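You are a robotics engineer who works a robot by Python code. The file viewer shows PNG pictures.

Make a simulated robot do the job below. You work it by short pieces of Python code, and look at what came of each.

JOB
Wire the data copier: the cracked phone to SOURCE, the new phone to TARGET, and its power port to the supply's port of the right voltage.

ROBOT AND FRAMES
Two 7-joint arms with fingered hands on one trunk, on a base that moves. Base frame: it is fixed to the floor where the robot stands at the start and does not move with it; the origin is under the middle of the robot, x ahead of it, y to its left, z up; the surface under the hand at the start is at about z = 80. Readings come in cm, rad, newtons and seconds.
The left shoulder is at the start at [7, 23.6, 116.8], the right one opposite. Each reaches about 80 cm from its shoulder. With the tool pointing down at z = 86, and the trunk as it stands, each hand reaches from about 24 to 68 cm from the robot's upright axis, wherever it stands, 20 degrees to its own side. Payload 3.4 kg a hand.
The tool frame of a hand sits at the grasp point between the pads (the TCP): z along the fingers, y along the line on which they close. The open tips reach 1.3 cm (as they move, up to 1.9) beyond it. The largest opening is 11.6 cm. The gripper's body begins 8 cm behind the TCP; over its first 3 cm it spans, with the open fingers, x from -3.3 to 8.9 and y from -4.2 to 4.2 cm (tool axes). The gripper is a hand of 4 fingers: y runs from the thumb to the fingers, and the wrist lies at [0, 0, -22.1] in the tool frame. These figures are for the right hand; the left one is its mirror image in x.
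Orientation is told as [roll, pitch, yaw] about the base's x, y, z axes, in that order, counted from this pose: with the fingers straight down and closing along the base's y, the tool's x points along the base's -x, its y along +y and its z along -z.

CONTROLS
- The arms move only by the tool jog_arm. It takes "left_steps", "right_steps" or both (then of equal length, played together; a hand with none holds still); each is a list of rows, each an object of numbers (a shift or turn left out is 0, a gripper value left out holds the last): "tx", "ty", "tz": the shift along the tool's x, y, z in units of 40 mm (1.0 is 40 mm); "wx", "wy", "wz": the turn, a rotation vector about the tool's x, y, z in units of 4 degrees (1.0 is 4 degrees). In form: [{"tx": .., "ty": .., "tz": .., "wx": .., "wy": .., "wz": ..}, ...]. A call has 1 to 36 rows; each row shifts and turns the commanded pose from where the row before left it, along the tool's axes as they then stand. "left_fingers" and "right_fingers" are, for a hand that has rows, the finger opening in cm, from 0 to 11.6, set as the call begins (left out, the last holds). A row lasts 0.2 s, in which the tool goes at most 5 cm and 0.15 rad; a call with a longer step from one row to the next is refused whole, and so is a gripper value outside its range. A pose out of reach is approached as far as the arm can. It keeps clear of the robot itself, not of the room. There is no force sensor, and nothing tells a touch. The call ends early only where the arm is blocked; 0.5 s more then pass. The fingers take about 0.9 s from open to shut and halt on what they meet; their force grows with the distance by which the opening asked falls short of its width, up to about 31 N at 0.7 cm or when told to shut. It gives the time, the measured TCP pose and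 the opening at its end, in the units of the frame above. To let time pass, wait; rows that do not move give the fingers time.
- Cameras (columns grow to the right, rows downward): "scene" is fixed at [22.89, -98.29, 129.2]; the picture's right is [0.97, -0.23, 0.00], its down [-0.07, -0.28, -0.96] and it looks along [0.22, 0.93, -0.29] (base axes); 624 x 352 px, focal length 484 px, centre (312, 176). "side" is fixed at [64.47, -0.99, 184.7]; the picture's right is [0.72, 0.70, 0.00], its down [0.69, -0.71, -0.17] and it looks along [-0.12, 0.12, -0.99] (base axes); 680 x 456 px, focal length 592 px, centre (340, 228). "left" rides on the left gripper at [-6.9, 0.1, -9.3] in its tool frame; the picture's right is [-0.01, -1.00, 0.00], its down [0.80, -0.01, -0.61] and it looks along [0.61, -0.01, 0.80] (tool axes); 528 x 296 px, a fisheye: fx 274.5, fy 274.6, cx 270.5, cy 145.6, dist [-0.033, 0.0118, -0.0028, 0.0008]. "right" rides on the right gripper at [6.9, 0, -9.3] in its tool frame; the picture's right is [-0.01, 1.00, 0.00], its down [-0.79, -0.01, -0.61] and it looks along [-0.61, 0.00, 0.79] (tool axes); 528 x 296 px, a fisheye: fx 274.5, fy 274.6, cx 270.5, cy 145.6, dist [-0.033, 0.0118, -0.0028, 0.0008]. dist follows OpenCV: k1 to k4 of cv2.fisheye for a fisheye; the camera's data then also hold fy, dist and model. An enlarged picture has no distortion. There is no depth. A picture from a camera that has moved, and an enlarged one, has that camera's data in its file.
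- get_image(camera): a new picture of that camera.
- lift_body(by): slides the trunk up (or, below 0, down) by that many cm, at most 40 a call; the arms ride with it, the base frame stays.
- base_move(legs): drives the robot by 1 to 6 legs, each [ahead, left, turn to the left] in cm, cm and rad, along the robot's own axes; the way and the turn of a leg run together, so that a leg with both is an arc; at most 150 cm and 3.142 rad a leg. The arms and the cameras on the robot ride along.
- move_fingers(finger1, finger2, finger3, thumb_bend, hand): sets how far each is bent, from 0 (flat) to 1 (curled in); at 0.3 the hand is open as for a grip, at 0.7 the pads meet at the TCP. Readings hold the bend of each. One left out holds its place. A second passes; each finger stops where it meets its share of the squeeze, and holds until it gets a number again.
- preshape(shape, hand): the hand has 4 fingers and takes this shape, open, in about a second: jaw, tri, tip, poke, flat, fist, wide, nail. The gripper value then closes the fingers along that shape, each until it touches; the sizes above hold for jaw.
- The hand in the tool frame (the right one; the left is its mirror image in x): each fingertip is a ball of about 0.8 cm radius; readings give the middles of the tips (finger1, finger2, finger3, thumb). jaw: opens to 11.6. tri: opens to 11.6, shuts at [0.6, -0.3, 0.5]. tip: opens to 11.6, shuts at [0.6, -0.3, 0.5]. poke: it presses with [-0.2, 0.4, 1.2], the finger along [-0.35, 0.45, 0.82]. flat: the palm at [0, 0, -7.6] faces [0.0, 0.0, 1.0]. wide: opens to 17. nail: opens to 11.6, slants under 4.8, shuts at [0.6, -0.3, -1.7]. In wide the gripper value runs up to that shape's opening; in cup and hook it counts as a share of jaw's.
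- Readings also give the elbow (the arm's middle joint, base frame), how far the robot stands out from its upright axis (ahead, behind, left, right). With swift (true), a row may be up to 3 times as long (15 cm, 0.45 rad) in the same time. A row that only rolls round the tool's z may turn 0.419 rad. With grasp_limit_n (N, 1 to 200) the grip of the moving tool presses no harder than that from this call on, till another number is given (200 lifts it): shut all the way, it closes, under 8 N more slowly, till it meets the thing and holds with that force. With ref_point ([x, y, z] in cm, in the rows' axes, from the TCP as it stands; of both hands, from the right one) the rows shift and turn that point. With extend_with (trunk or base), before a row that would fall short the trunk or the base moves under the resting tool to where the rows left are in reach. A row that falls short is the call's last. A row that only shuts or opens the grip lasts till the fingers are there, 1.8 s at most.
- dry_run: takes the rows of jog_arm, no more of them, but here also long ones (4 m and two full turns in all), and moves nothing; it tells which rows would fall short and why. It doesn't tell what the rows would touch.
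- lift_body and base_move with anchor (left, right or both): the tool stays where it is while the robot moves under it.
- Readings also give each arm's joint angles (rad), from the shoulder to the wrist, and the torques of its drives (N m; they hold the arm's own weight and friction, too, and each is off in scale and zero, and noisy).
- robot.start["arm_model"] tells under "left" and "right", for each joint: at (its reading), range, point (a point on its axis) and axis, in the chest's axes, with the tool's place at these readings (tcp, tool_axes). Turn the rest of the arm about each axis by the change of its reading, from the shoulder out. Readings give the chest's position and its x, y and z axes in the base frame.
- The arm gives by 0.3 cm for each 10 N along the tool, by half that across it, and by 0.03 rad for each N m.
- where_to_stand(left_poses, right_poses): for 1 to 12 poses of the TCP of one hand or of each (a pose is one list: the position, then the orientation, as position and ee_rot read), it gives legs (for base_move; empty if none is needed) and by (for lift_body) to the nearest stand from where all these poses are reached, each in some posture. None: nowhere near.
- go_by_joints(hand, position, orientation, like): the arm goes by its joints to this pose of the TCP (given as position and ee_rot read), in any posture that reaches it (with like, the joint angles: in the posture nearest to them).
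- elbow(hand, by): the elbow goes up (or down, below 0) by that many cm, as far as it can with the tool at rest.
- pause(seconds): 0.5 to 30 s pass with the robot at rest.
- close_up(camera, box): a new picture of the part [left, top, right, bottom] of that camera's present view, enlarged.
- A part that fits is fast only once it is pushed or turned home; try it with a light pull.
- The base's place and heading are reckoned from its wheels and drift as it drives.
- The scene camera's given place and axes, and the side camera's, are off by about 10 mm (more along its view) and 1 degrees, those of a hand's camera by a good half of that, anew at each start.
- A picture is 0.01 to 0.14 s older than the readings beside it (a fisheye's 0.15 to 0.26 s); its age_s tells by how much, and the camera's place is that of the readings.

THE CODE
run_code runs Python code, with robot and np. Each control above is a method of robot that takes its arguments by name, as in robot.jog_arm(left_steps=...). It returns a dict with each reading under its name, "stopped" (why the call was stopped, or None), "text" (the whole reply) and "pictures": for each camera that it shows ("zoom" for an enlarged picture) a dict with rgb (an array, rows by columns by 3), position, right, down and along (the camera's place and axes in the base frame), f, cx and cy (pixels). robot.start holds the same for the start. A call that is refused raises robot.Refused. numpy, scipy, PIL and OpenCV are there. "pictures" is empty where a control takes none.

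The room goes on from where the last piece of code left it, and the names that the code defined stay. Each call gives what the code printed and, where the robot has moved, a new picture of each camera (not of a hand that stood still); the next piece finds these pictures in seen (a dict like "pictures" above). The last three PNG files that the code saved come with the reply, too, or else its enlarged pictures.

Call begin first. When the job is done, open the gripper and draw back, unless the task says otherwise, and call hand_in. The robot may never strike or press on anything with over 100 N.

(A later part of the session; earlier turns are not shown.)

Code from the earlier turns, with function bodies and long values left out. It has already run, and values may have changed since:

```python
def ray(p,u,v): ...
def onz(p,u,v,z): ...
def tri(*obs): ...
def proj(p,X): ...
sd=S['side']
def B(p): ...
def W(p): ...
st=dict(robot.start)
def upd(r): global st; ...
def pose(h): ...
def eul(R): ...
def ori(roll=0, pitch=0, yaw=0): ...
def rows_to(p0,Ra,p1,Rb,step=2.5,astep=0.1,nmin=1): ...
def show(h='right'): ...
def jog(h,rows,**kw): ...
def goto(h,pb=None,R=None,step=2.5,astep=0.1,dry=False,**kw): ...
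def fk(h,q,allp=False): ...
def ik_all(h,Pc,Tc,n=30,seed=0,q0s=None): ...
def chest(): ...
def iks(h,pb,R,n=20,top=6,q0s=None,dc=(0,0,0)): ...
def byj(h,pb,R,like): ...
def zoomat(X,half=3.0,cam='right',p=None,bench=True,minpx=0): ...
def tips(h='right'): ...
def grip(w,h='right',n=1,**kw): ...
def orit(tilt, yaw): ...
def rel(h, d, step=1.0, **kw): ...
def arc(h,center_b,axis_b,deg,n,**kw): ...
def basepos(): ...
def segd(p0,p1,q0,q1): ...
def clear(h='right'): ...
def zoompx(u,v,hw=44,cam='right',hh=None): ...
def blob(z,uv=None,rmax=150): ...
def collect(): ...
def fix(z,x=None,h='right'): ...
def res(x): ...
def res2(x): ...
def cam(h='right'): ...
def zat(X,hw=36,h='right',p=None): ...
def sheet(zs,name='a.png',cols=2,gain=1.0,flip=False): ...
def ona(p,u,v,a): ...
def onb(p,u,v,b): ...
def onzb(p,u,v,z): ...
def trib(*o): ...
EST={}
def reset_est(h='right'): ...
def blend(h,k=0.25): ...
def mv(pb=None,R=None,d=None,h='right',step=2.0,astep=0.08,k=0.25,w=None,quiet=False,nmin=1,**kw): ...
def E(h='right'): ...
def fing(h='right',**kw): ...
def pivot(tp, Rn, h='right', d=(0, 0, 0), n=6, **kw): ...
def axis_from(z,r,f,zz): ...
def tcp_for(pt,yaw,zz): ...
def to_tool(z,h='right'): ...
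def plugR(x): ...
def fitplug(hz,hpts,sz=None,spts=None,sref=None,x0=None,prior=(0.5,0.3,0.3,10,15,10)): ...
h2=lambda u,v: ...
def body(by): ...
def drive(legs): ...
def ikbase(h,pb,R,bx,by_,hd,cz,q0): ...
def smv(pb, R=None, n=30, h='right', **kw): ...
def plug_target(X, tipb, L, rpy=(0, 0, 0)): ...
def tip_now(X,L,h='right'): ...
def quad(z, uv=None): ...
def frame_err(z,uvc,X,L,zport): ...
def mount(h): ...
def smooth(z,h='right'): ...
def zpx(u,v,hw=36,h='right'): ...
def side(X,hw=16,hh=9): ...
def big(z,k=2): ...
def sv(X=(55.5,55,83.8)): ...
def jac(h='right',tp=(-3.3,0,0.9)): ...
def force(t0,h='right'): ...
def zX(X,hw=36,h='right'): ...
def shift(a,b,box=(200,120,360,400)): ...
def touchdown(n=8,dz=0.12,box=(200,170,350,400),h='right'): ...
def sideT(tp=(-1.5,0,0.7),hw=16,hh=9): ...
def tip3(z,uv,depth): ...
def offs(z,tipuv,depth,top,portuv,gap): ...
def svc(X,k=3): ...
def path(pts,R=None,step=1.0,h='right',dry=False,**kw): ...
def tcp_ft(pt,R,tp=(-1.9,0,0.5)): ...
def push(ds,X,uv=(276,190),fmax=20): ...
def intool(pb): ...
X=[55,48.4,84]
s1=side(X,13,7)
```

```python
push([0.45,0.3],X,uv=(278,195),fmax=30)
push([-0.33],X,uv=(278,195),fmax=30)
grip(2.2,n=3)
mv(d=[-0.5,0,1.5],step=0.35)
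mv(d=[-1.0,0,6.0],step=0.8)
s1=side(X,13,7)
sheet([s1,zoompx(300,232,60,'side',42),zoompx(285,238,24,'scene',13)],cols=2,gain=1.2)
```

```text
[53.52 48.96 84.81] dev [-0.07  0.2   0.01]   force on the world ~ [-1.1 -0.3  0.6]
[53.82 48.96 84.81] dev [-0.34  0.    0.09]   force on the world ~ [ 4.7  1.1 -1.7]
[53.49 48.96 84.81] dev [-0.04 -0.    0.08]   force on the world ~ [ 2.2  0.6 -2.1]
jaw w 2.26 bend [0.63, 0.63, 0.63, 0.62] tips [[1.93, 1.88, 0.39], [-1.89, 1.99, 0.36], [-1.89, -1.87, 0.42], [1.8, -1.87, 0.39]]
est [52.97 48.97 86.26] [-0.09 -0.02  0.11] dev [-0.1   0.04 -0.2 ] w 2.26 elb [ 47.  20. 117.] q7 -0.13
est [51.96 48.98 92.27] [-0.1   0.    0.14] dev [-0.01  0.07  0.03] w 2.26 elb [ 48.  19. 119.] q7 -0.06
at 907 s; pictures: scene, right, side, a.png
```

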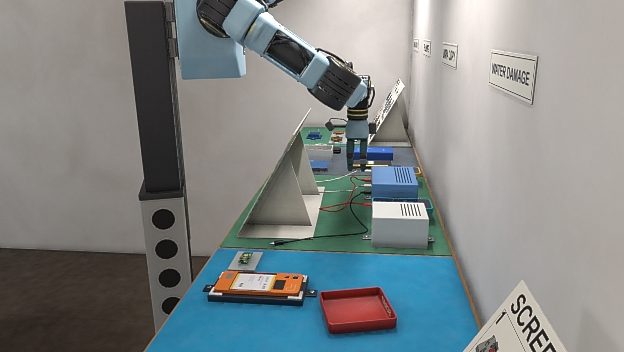

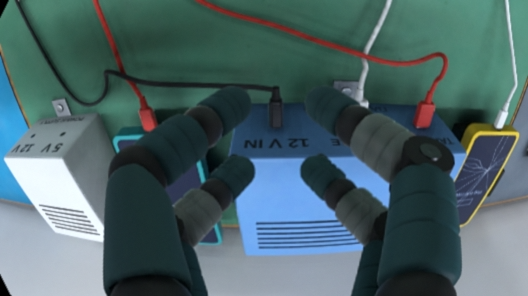

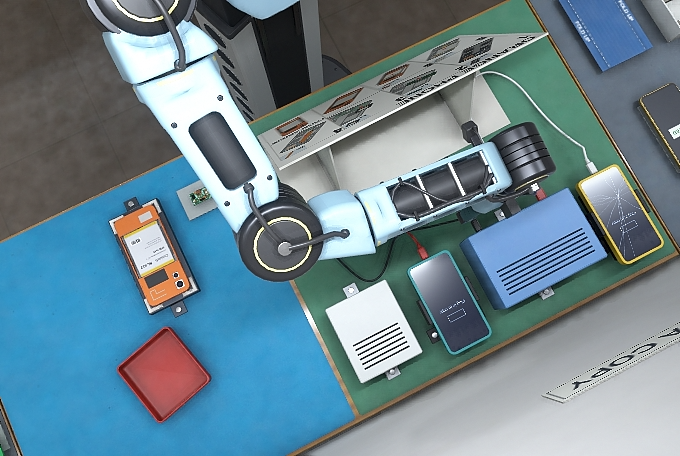

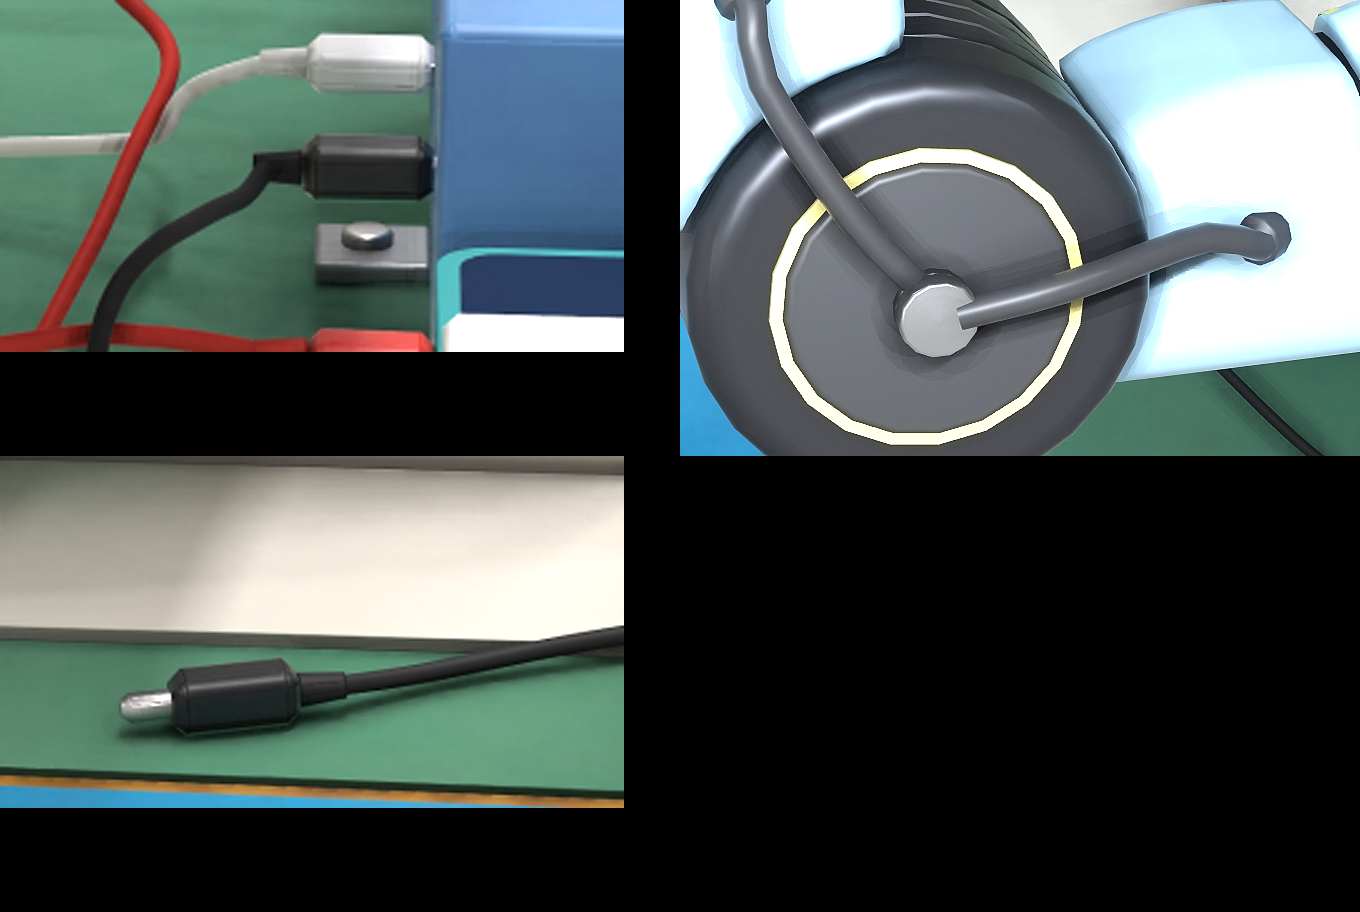

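```python
smv([51,36,95],ori(0,0,0),n=12)
drive([[0,0,np.radians(-16)]])
smv([51,21,92],ori(0,0,-80),n=20)
smv([50,23,88],ori(0,0,-150),n=18)
clear()
z=zpx(276,140,130)
sheet([z,zoompx(325,236,45,'scene',25)],cols=2,gain=1.3)
```

```text
right t 910.2 bench p [51.05 36.1  94.97] rpy [-0.11  0.06  0.22] w 2.26 elbow [ 46.81   6.08 121.57] wrist [ 51.07  36.14 117.07] q [ 0.87  0.82 -1.36  2.01  1.01 -1.48 -0.05]
right t 911.3 bench p [49.35 25.07 94.9 ] rpy [  0.    -0.06 -15.42] w 2.26 elbow [ 37.29  -2.63 121.19] wrist [ 49.33  25.07 117.  ] q [ 0.87  0.82 -1.36  2.01  1.01 -1.48 -0.05]
base (array([10.72, 36.68]), np.float64(5.377125578320998))
right t 915.7 bench p [50.93 21.1  92.13] rpy [  0.23  -0.23 -79.71] w 2.26 elbow [ 34.45  -4.33 119.85] wrist [ 50.83  21.17 114.23] q [ 0.68  0.87 -1.19  1.93  0.94 -1.45  0.9 ]
right t 919.6 bench p [49.79 22.99 87.97] rpy [   0.23   -0.06 -149.95] w 2.26 elbow [ 32.73  -1.56 115.63] wrist [ 49.77  23.08 110.07] q [ 0.49  0.74 -1.07  1.84  0.78 -1.46  2.08]
to sign top: forearm axis 10.9  hand axis 12.9
at 920 s; pictures: scene, right, left, side, a.png
```

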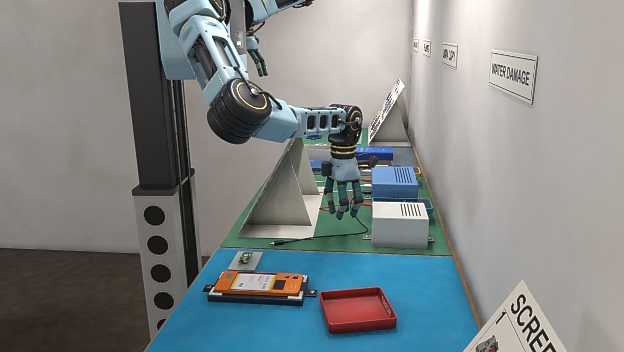

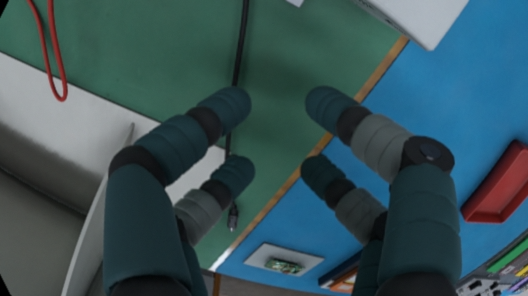

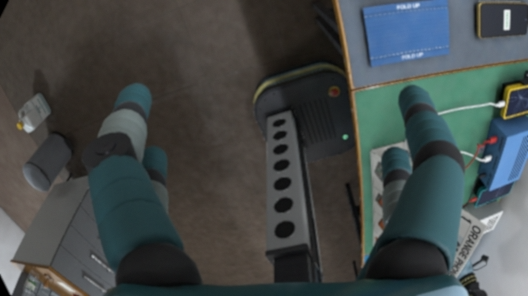

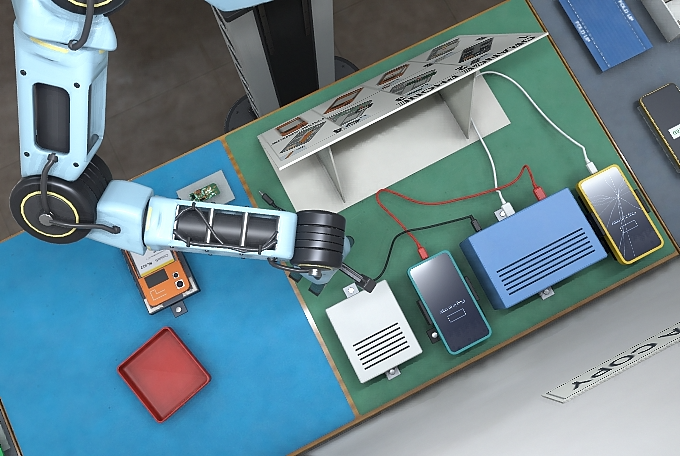

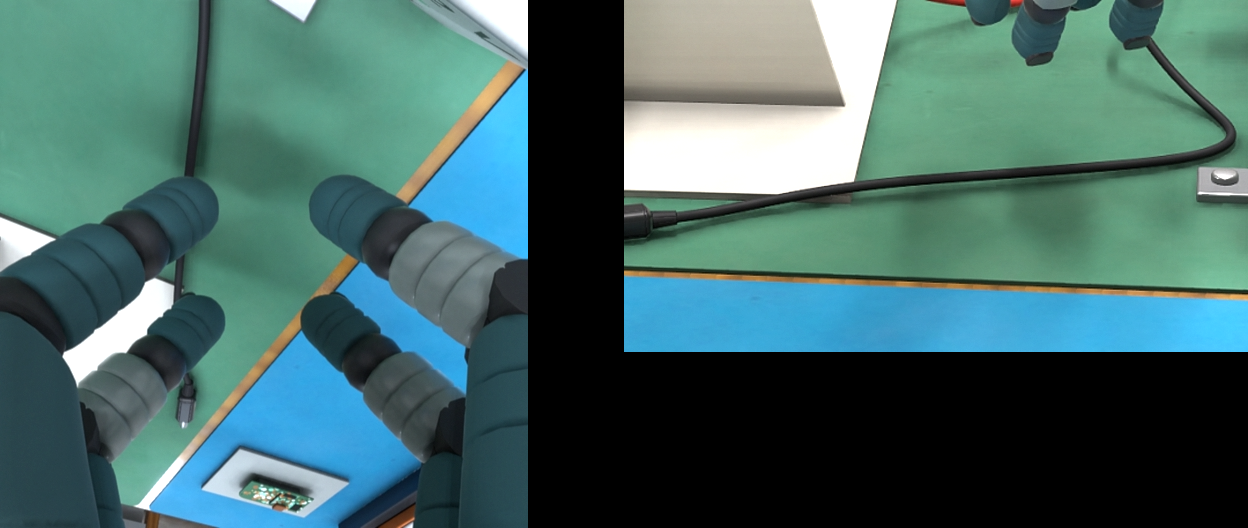

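```python
p1=onzb(z,179,283,80.6);p2=onzb(z,190,175,80.4);p3=onzb(z,204,30,80.4);print(p1,p2,p3,onzb(z,187,402,80.7))
u=(p1-p2);u[2]=0;u/=np.linalg.norm(u);yaw=np.degrees(np.arctan2(u[1],u[0]));print(yaw)
c=p1-2.3*u;print(c,tcp_for(c,yaw,83))
grip(1.6,n=2,grasp_limit_n=20)
smv(tcp_for(c,yaw,83.2),ori(0,0,yaw),n=14)
clear()
z=zpx(276,150,70)
sheet([z,sideT((-1.5,0,2),20,11)],cols=2,gain=1.3)
```

```text
[42.86 23.18 80.6 ] [48.   25.03 80.4 ] [52.96 26.83 80.4 ] [35.01 19.14 80.7 ]
-160.20817900441617
[45.03 23.96 80.6 ] [46.81 24.61 83.  ]
jaw w 1.52 bend [0.65, 0.65, 0.65, 0.65] tips [[1.85, 1.4, 0.4], [-1.89, 1.55, 0.37], [-1.97, -1.44, 0.46], [1.79, -1.6, 0.48]]
right t 923.9 bench p [46.75 24.62 83.31] rpy [   0.06   -0.23 -159.92] w 1.51 elbow [ 30.81  -0.17 113.04] wrist [ 46.83  24.67 105.41] q [ 0.38  0.67 -1.09  1.77  0.65 -1.39  2.28]
to sign top: forearm axis 6.5  hand axis 10.0
at 924 s; pictures: scene, right, side, a.png
```

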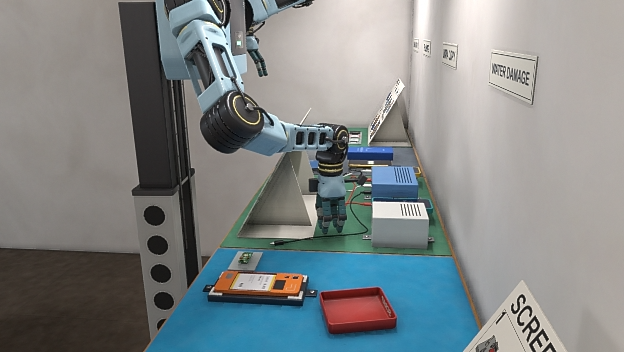

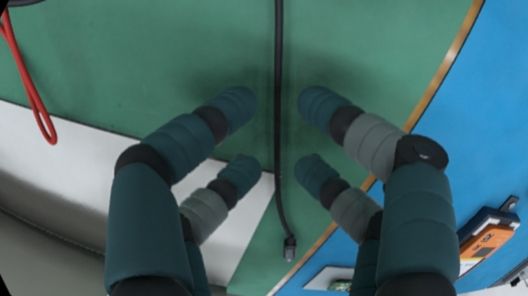

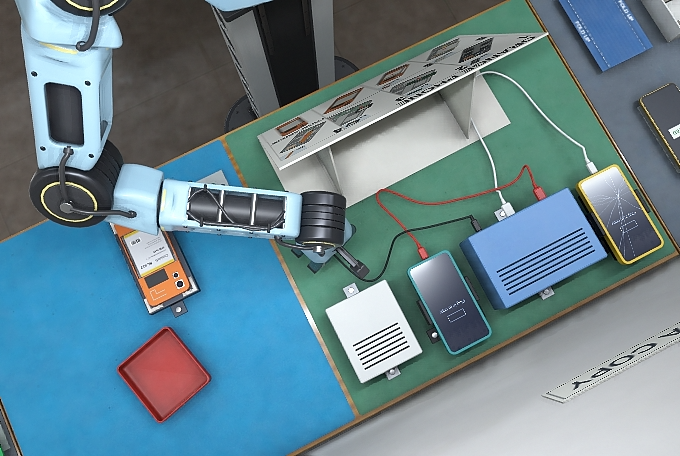

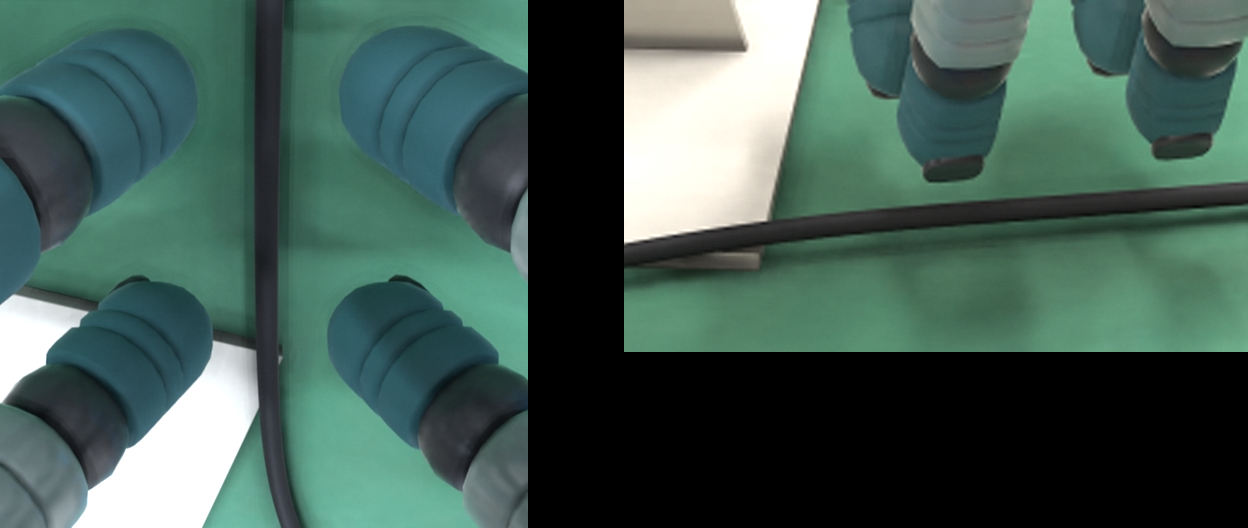

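```python
r=upd(robot.elbow(hand='right',by=6));show();clear();reset_est()
mv([46.8,24.6,82.0],ori(0,0,yaw),step=0.35,k=0)
T0=list(st['right_joint torques'])
for i in range(5):
    mv(d=[0,0,-0.13],k=0,quiet=True);print(E(),B(pose('right')[0]-EST['right'][0]),end='');F=force(T0)
    if F[2]<-2: break
clear()
sheet([zpx(276,150,70),sideT((-1.5,0,0.7),20,11)],cols=2,gain=1.3)
```

```text
right t 925.2 bench p [46.8  24.62 83.34] rpy [   0.11   -0.11 -159.92] w 1.52 elbow [ 37.12  -0.96 119.05] wrist [ 46.83  24.68 105.44] q [ 0.82  0.74 -1.63  1.78  0.87 -1.17  2.52]
to sign top: forearm axis 8.3  hand axis 10.0
est [46.8 24.6 82. ] [   0.      0.   -160.21] dev [ 0.04  0.09 -0.18] w 1.52 elb [ 37.  -1. 119.] q7 2.51
[46.8  24.6  81.87] [ 0.04  0.09 -0.13]   force on the world ~ [-0.  -0.1  0.5]
[46.8  24.6  81.74] [-0.01  0.06 -0.19]   force on the world ~ [ 0.  -0.   0.4]
[46.8  24.6  81.61] [-0.08  0.16 -0.11]   force on the world ~ [ 0.1 -0.   0.4]
[46.8  24.6  81.48] [ 0.1   0.27 -0.01]   force on the world ~ [-0.   0.1 -0.2]
[46.8  24.6  81.35] [0.09 0.29 0.11]   force on the world ~ [-0.8  0.1 -4.6]
to sign top: forearm axis 8.1  hand axis 10.3
at 929 s; pictures: scene, right, side, a.png
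```

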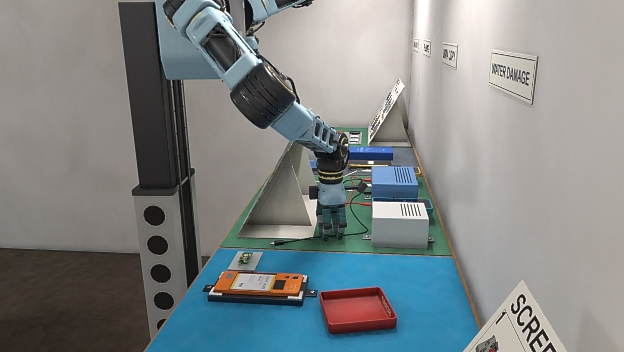

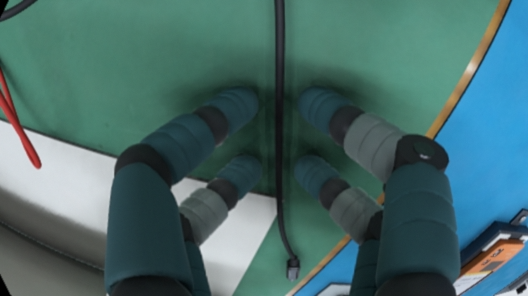

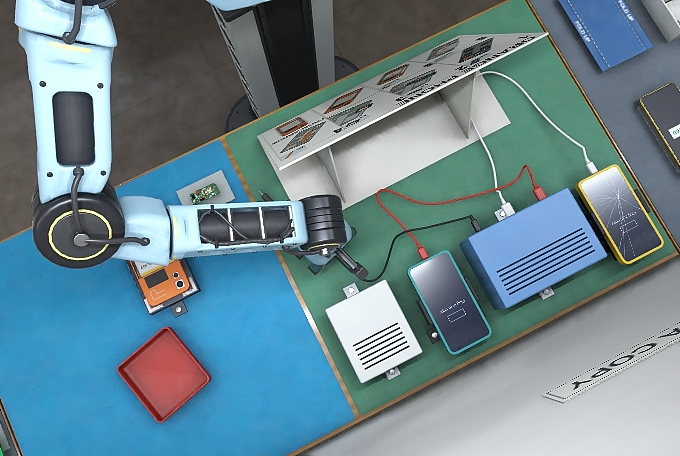

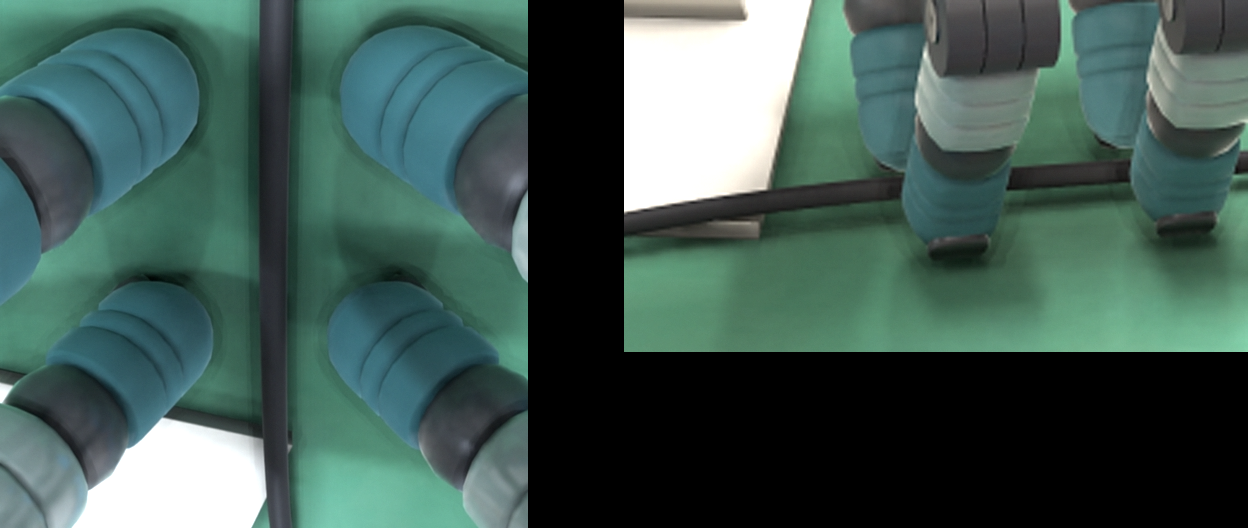

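```python
mv(d=[0,0,0.12],k=0)
fing(finger1=0.72,thumb=0.72,finger2=0.72,finger3=0.72)
A=[zpx(276,150,70),sideT((-1.5,0,0.7),20,11)]
mv(d=[0.3,0,1.6],step=0.3)
tips()
A+=[zpx(276,150,70),sideT((-1.5,0,0.7),20,11)]
sheet(A,cols=2,gain=1.3)
```

```text
est [46.8  24.6  81.47] [   0.      0.   -160.21] dev [ 0.09  0.28 -0.01] w 1.56 elb [ 37.  -0. 118.] q7 2.50
fingers w 0.0 bend [0.7, 0.7, 0.7, 0.72] tips [[1.93, 0.88, 0.37], [-1.89, 0.79, 0.38], [-1.86, -0.77, 0.39], [1.78, -0.64, 0.36]]
est [47.1  24.61 83.03] [  -0.06    0.01 -160.28] dev [-0.01  0.06 -0.18] w 0.0 elb [ 37.  -1. 119.] q7 2.51
fingers w 0.0 bend [0.7, 0.71, 0.7, 0.72] tips [[1.93, 0.88, 0.37], [-1.91, 0.76, 0.46], [-1.86, -0.77, 0.39], [1.78, -0.64, 0.36]]
at 933 s; pictures: scene, right, side, a.png
```

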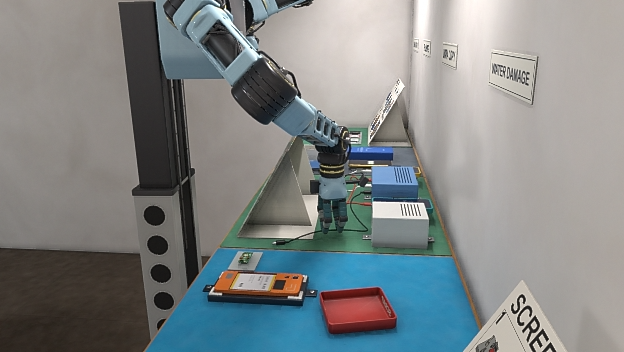

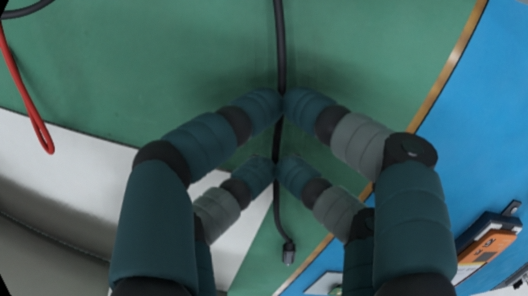

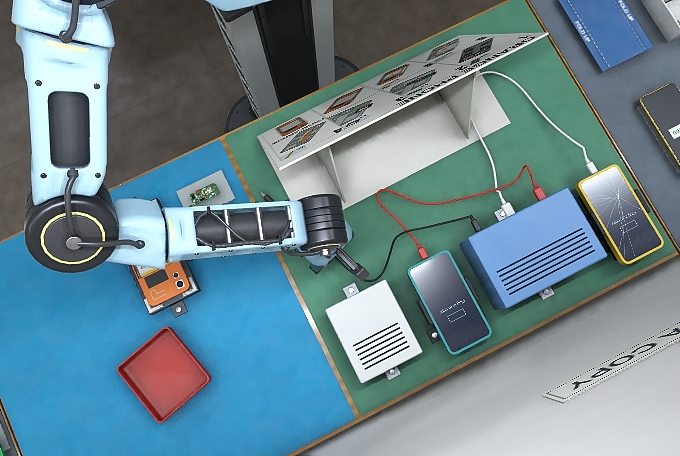

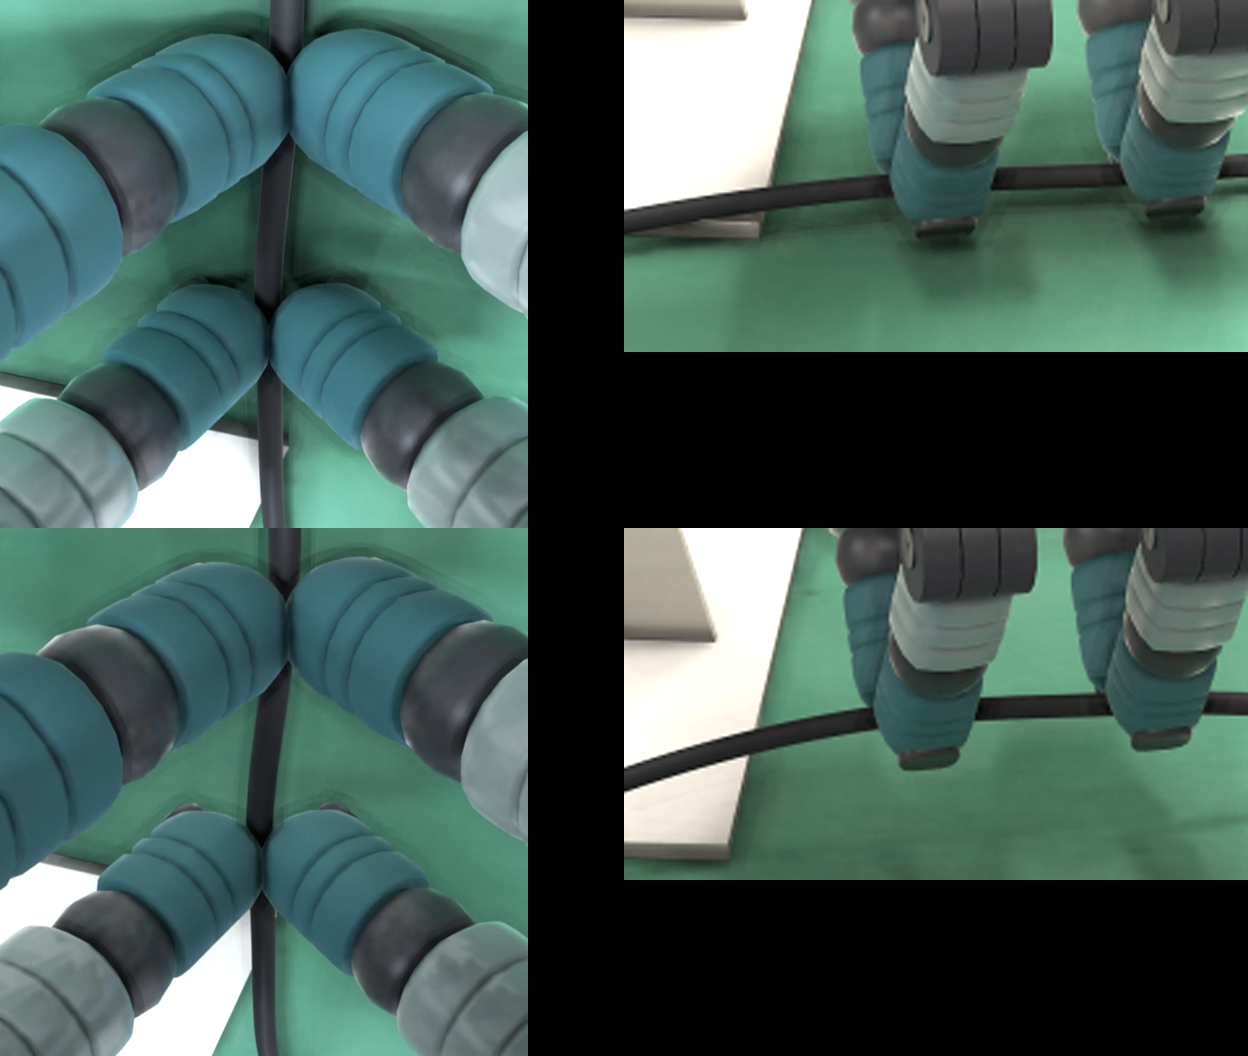

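```python
smv([50.5,23,87],ori(0,0,-145),n=14)
smv([50,18,86.5],ori(0,0,-112),n=18)
tips();clear()
sheet([zpx(276,170,100),zoompx(320,250,45,'scene',25)],cols=2,gain=1.3)
```

```text
right t 936.4 bench p [50.38 23.05 86.87] rpy [  -0.34    0.29 -145.37] w 0.0 elbow [ 38.32  -2.37 121.61] wrist [ 50.37  22.88 108.97] q [ 0.93  0.8  -1.62  1.78  1.   -1.19  2.16]
right t 940.5 bench p [50.04 18.09 86.63] rpy [  -0.23   -0.06 -111.96] w 0.0 elbow [ 36.57  -5.06 123.75] wrist [ 50.13  18.07 108.73] q [ 0.99  0.94 -1.72  1.83  1.04 -1.1   1.52]
fingers w 0.0 bend [0.7, 0.71, 0.7, 0.72] tips [[1.93, 0.88, 0.37], [-1.91, 0.76, 0.46], [-1.86, -0.97, 0.42], [1.78, -0.64, 0.36]]
to sign top: forearm axis 13.6  hand axis 13.5
at 941 s; pictures: scene, right, side, a.png
```

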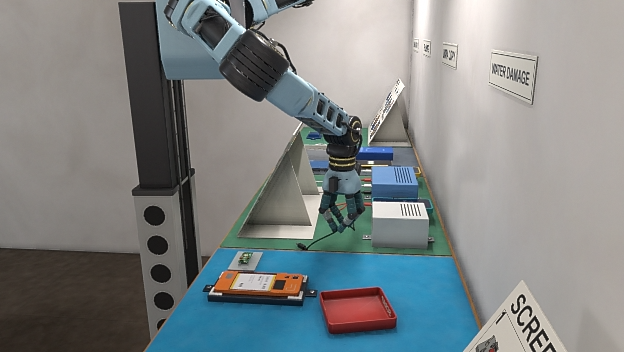

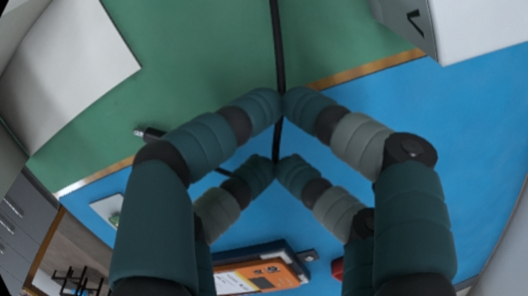

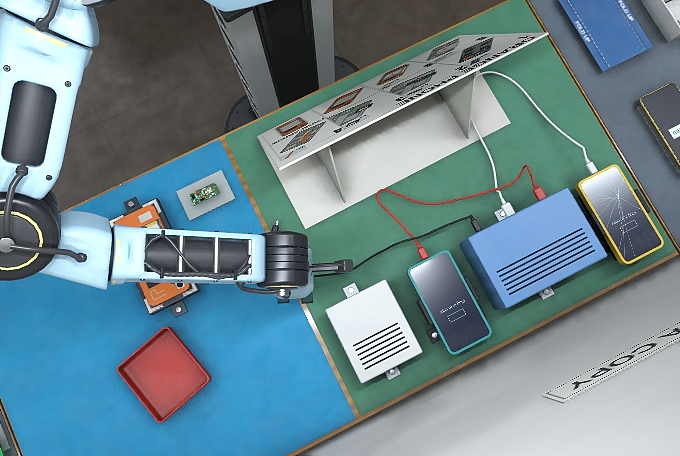

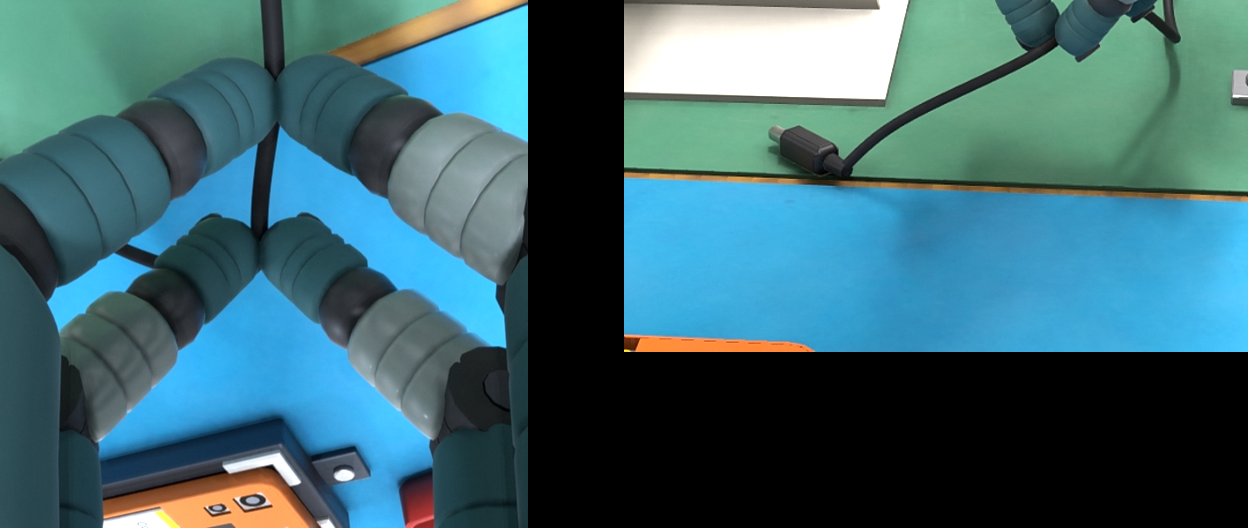

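```python
smv([51,18.5,93.5],ori(0,0,-100),n=18)
upd(robot.pause(seconds=1))
tips();clear()
sheet([zpx(276,130,100),zoompx(330,230,45,'scene',25)],cols=2,gain=1.3)
```

```text
right t 944.6 bench p [50.99 18.46 93.45] rpy [  -0.29    0.06 -100.56] w 0.0 elbow [ 36.61  -6.23 126.78] wrist [ 51.1   18.42 115.55] q [ 1.13  1.01 -1.68  1.97  1.15 -1.23  1.32]
fingers w 0.0 bend [0.7, 0.71, 0.7, 0.72] tips [[1.93, 0.88, 0.37], [-1.91, 0.76, 0.46], [-1.86, -0.97, 0.42], [1.78, -0.64, 0.36]]
to sign top: forearm axis 17.2  hand axis 14.4
at 946 s; pictures: scene, right, side, a.png
```

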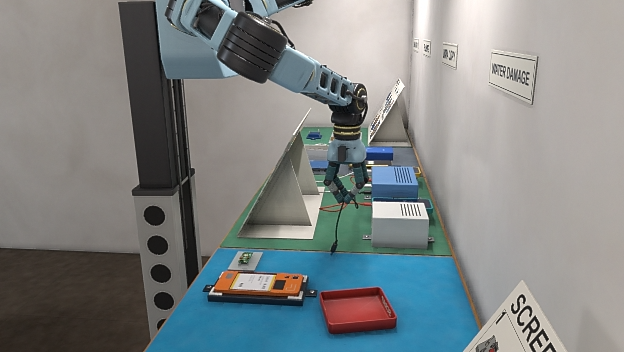

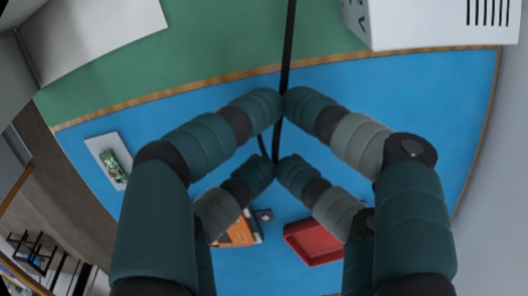

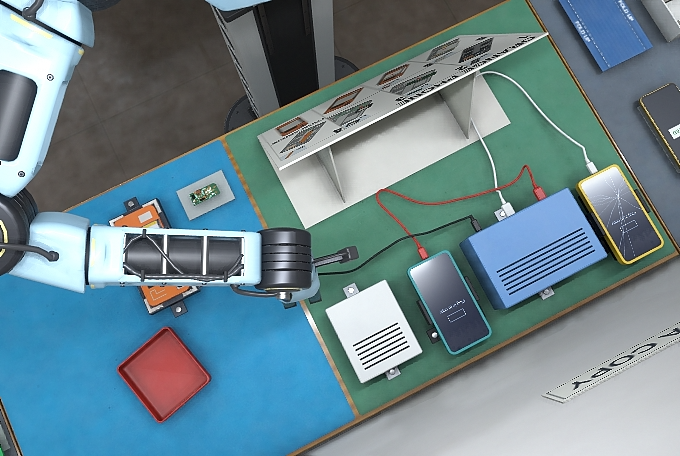

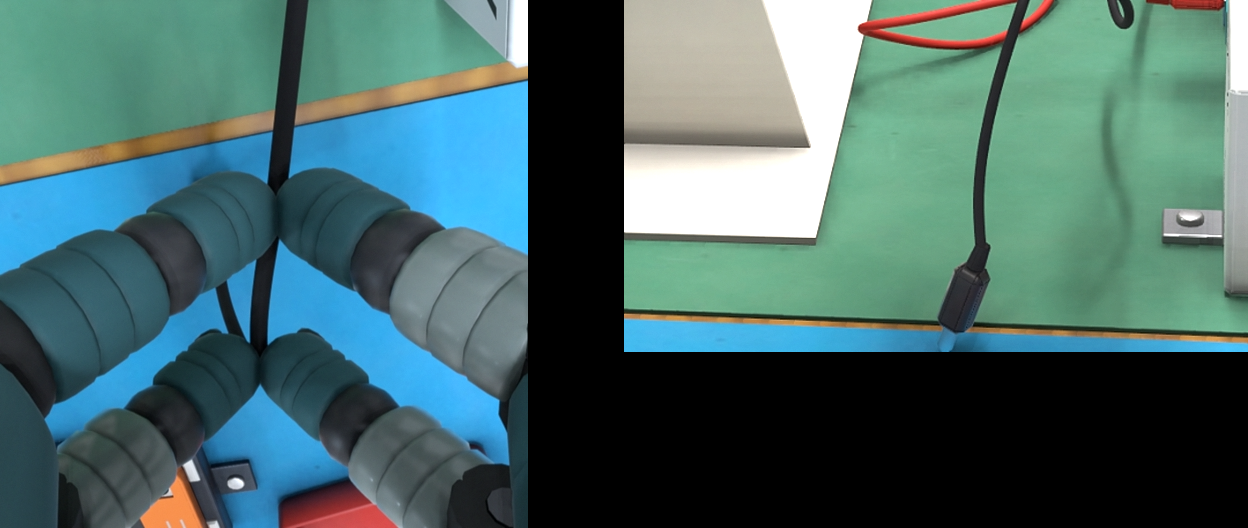

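```python
path([[50.5,19.0,91],[49.8,21.5,88],[49,24,85],[48.5,25.5,82.8]],step=0.7)
A=[zoompx(330,245,36,'scene',20)]
grip(2.2,n=3,grasp_limit_n=20)
mv(d=[0,0,3.5],step=0.7)
A+=[zoompx(330,245,36,'scene',20)]
sheet(A,cols=2,gain=1.3)
```

```text
20 rows
right t 950.2 bench p [48.54 25.51 82.67] rpy [   0.      0.06 -100.16] w 0.0 elbow [ 39.52   0.71 120.05] wrist [ 48.53  25.48 104.77] q [ 0.95  0.68 -1.76  1.69  0.95 -1.09  1.49]
to sign top: forearm axis 9.8  hand axis 11.7
jaw w 2.36 bend [0.63, 0.62, 0.62, 0.62] tips [[1.98, 1.85, 0.5], [-1.92, 1.86, 0.45], [-1.99, -1.9, 0.4], [1.82, -1.85, 0.38]]
est [48.51 25.52 86.26] [  -0.04    0.03 -100.15] dev [-0.01  0.05 -0.04] w 2.36 elb [ 39.  -1. 122.] q7 1.50
at 953 s; pictures: scene, right, side, a.png
```

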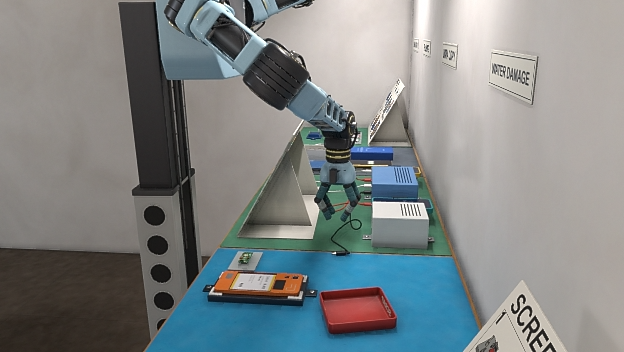

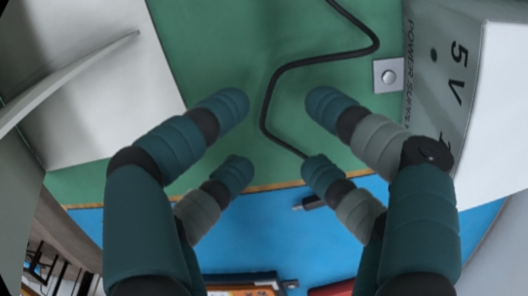

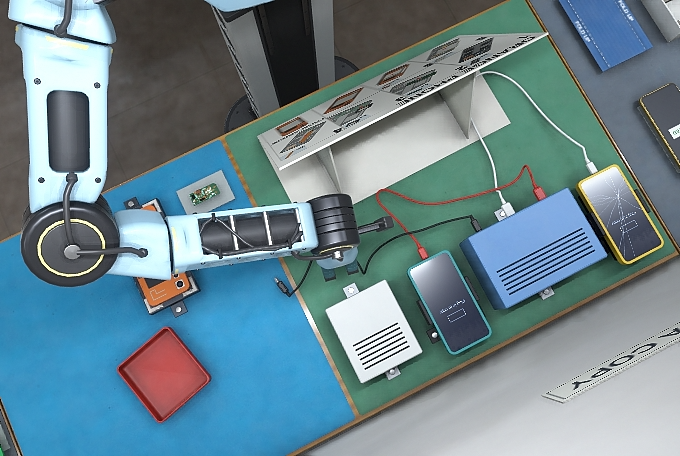

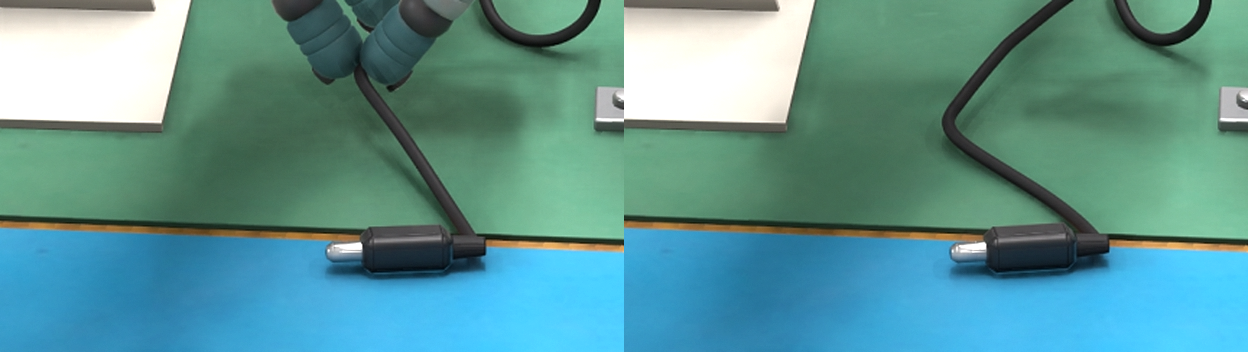

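```python
print(onzb(sd,279,284,80.7),onzb(sd,288,293,80.7))
smv([49.5,18,88.5],ori(0,0,-130),n=14)
smv([51.5,14.3,85],ori(0,0,-168),n=14)
z=zpx(276,130,60)
sheet([z,sideT((-1.5,0,3.5),20,11)],cols=2,gain=1.4)
```

```text
[49.7  14.16 80.7 ] [51.82 14.89 80.7 ]
right t 956.1 bench p [49.47 17.82 88.31] rpy [  -0.11    0.   -129.67] w 2.36 elbow [ 36.07  -5.7  124.13] wrist [ 49.5   17.79 110.41] q [ 0.97  0.98 -1.65  1.9   1.03 -1.15  1.84]
right t 959.3 bench p [51.47 14.19 85.08] rpy [   0.     -0.23 -168.13] w 2.36 elbow [ 34.84  -6.03 123.23] wrist [ 51.56  14.21 107.18] q [ 0.88  0.99 -1.59  1.74  1.05 -1.07  2.35]
at 959 s; pictures: scene, right, side, a.png
```

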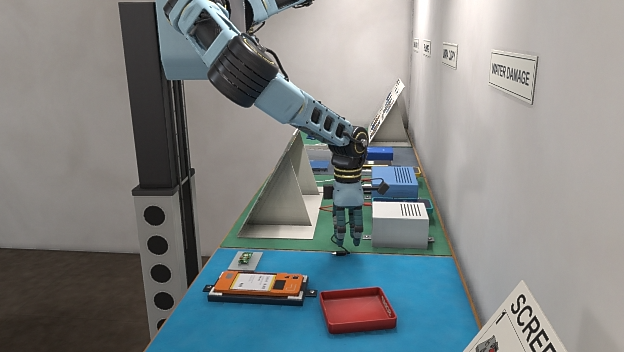

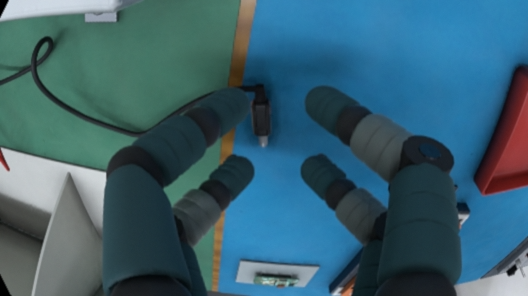

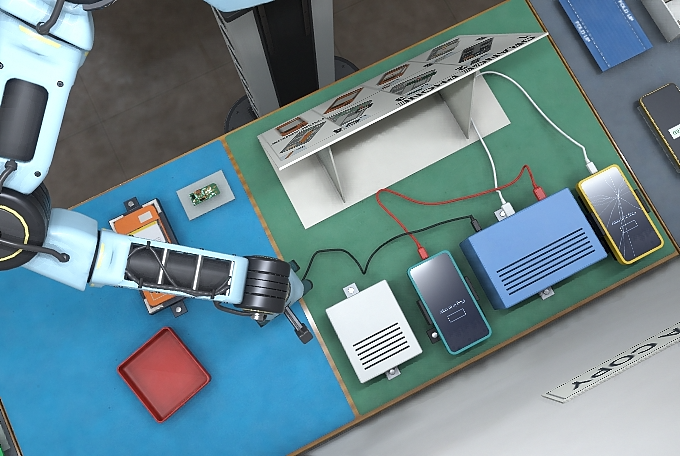

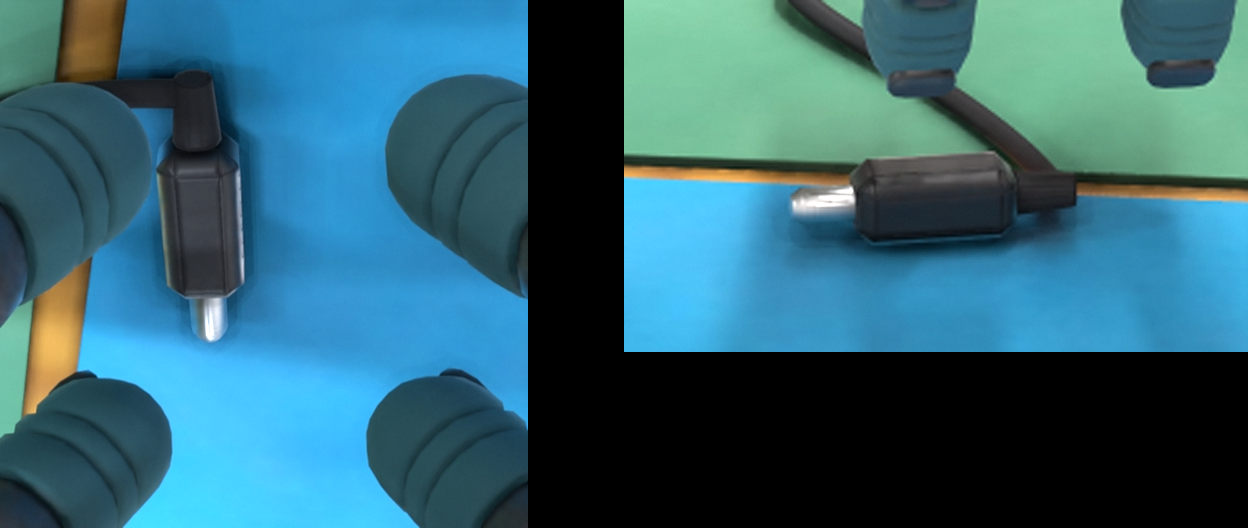

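```python
r_,f_,yaw=axis_from(z,(198,178),(206,290),81.25)
u=np.array([np.cos(np.radians(yaw)),np.sin(np.radians(yaw)),0]);ty=np.array([-u[1],u[0],0])
c=f_-1.1*u
fing(finger1=0.71,thumb=0.73,finger2=0.635,finger3=0.635)
mv(tcp_for(c,yaw,83.0),ori(0,0,yaw),step=0.5)
mv(tcp_for(c,yaw,81.9),ori(0,0,yaw),step=0.3,k=0)
T0=list(st['right_joint torques'])
for i in range(6):
    mv(d=[0,0,-0.13],k=0,quiet=True);print(E(),B(pose('right')[0]-EST['right'][0]),end='');F=force(T0)
    if F[2]<-2: break
sheet([zpx(276,170,45),sideT((-1.5,0,0.7),20,11)],cols=2,gain=1.4)
```

```text
rear [51.   15.03 81.25] front [49.23 14.6  81.25] yaw -166.1 len 1.81
fingers w 0.0 bend [0.69, 0.63, 0.63, 0.72] tips [[1.97, 0.92, 0.36], [-1.92, 1.78, 0.32], [-1.86, -1.84, 0.39], [1.81, -0.44, 0.26]]
est [52.14 15.33 83.03] [   0.04   -0.04 -166.13] dev [-0.01  0.04  0.13] w 0.0 elb [ 36.  -5. 122.] q7 2.31
est [52.15 15.32 81.9 ] [   0.      0.   -166.12] dev [ 0.02 -0.06 -0.06] w 0.0 elb [ 36.  -4. 121.] q7 2.30
[52.15 15.32 81.77] [-0.05  0.01 -0.  ]   force on the world ~ [-0.1  0.   0.3]
[52.15 15.32 81.64] [-0.08  0.05 -0.09]   force on the world ~ [-0.3 -0.   0.6]
[52.15 15.32 81.51] [-0.03  0.09 -0.15]   force on the world ~ [-0.2  0.1  0.4]
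[52.15 15.32 81.38] [-0.03  0.09 -0.04]   force on the world ~ [-0.3 -0.1  0.6]
[52.15 15.32 81.25] [0.   0.08 0.14]   force on the world ~ [-0.4  0.2 -1.2]
[52.15 15.32 81.12] [0.09 0.18 0.36]   force on the world ~ [ 1.2 -0.7 -5.1]
at 966 s; pictures: scene, right, side, a.png
```

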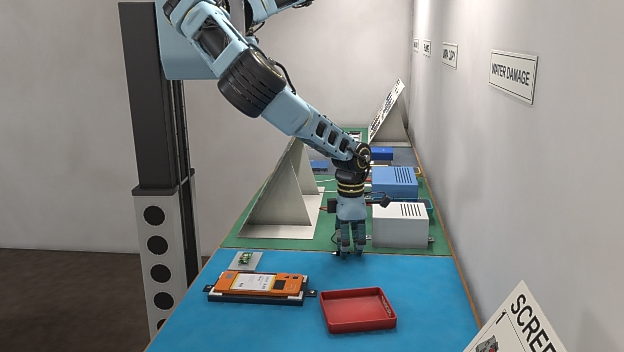

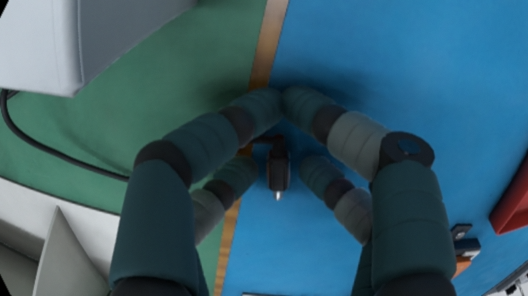

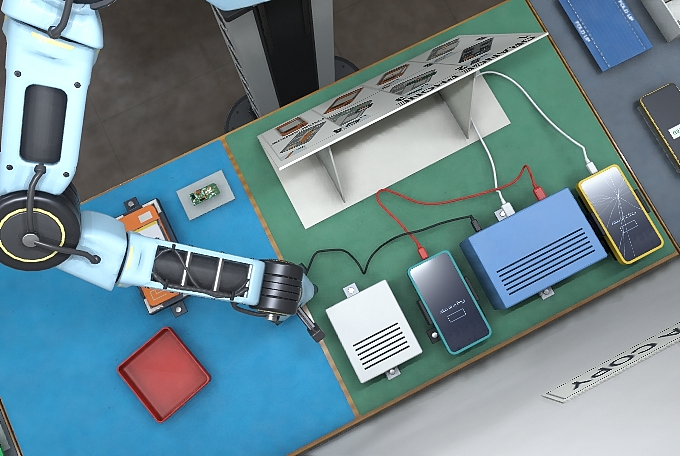

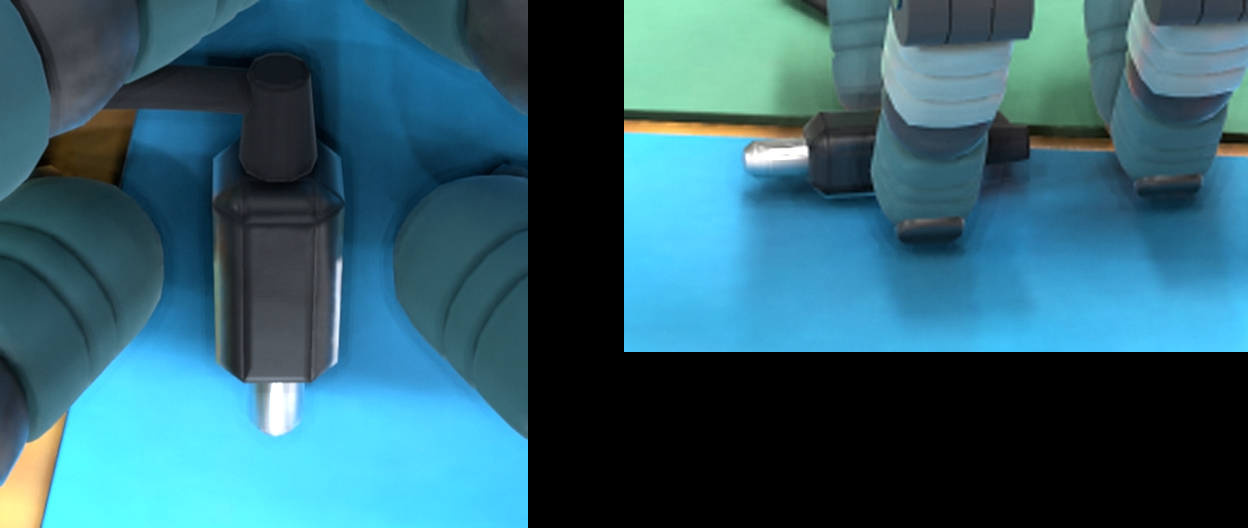

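```python
mv(d=[0,0,0.32],step=0.2,k=0)
mv(d=0.12*u,k=0)
fing(finger2=0.69,finger3=0.69)
A=[zpx(276,170,45),sideT((-1.5,0,0.7),20,11)]
t=np.array(st['right_fingertips'])
if abs(t[1][1]-t[2][1])<2.6:
    grip(0,n=2,grasp_limit_n=15)
    mv(d=[-0.3,-0.2,1.5],step=0.3);tips()
A+=[zpx(276,170,45),sideT((-1.5,0,0.7),20,11)]
sheet(A,cols=2,gain=1.4)
```

```text
est [52.15 15.32 81.44] [   0.      0.   -166.12] dev [-0.15  0.2  -0.06] w 0.0 elb [ 36.  -4. 121.] q7 2.30
est [52.03 15.29 81.44] [   0.      0.   -166.12] dev [-0.02  0.11 -0.07] w 0.0 elb [ 36.  -4. 121.] q7 2.30
fingers w 0.0 bend [0.7, 0.67, 0.67, 0.72] tips [[1.92, 0.81, 0.46], [-1.91, 1.17, 0.55], [-1.89, -1.11, 0.57], [1.81, -0.44, 0.26]]
jaw w 0.0 bend [0.71, 0.68, 0.68, 0.72] tips [[1.9, 0.55, 0.4], [-1.9, 1.12, 0.49], [-1.95, -0.99, 0.5], [1.81, -0.42, 0.27]]
est [51.72 15.1  82.92] [   0.04   -0.01 -166.13] dev [-0.04  0.05 -0.09] w 0.01 elb [ 35.  -5. 122.] q7 2.32
jaw w 0.01 bend [0.71, 0.68, 0.68, 0.72] tips [[1.9, 0.55, 0.4], [-1.9, 1.12, 0.49], [-1.95, -0.99, 0.5], [1.81, -0.42, 0.27]]
at 972 s; pictures: scene, right, side, a.png
```

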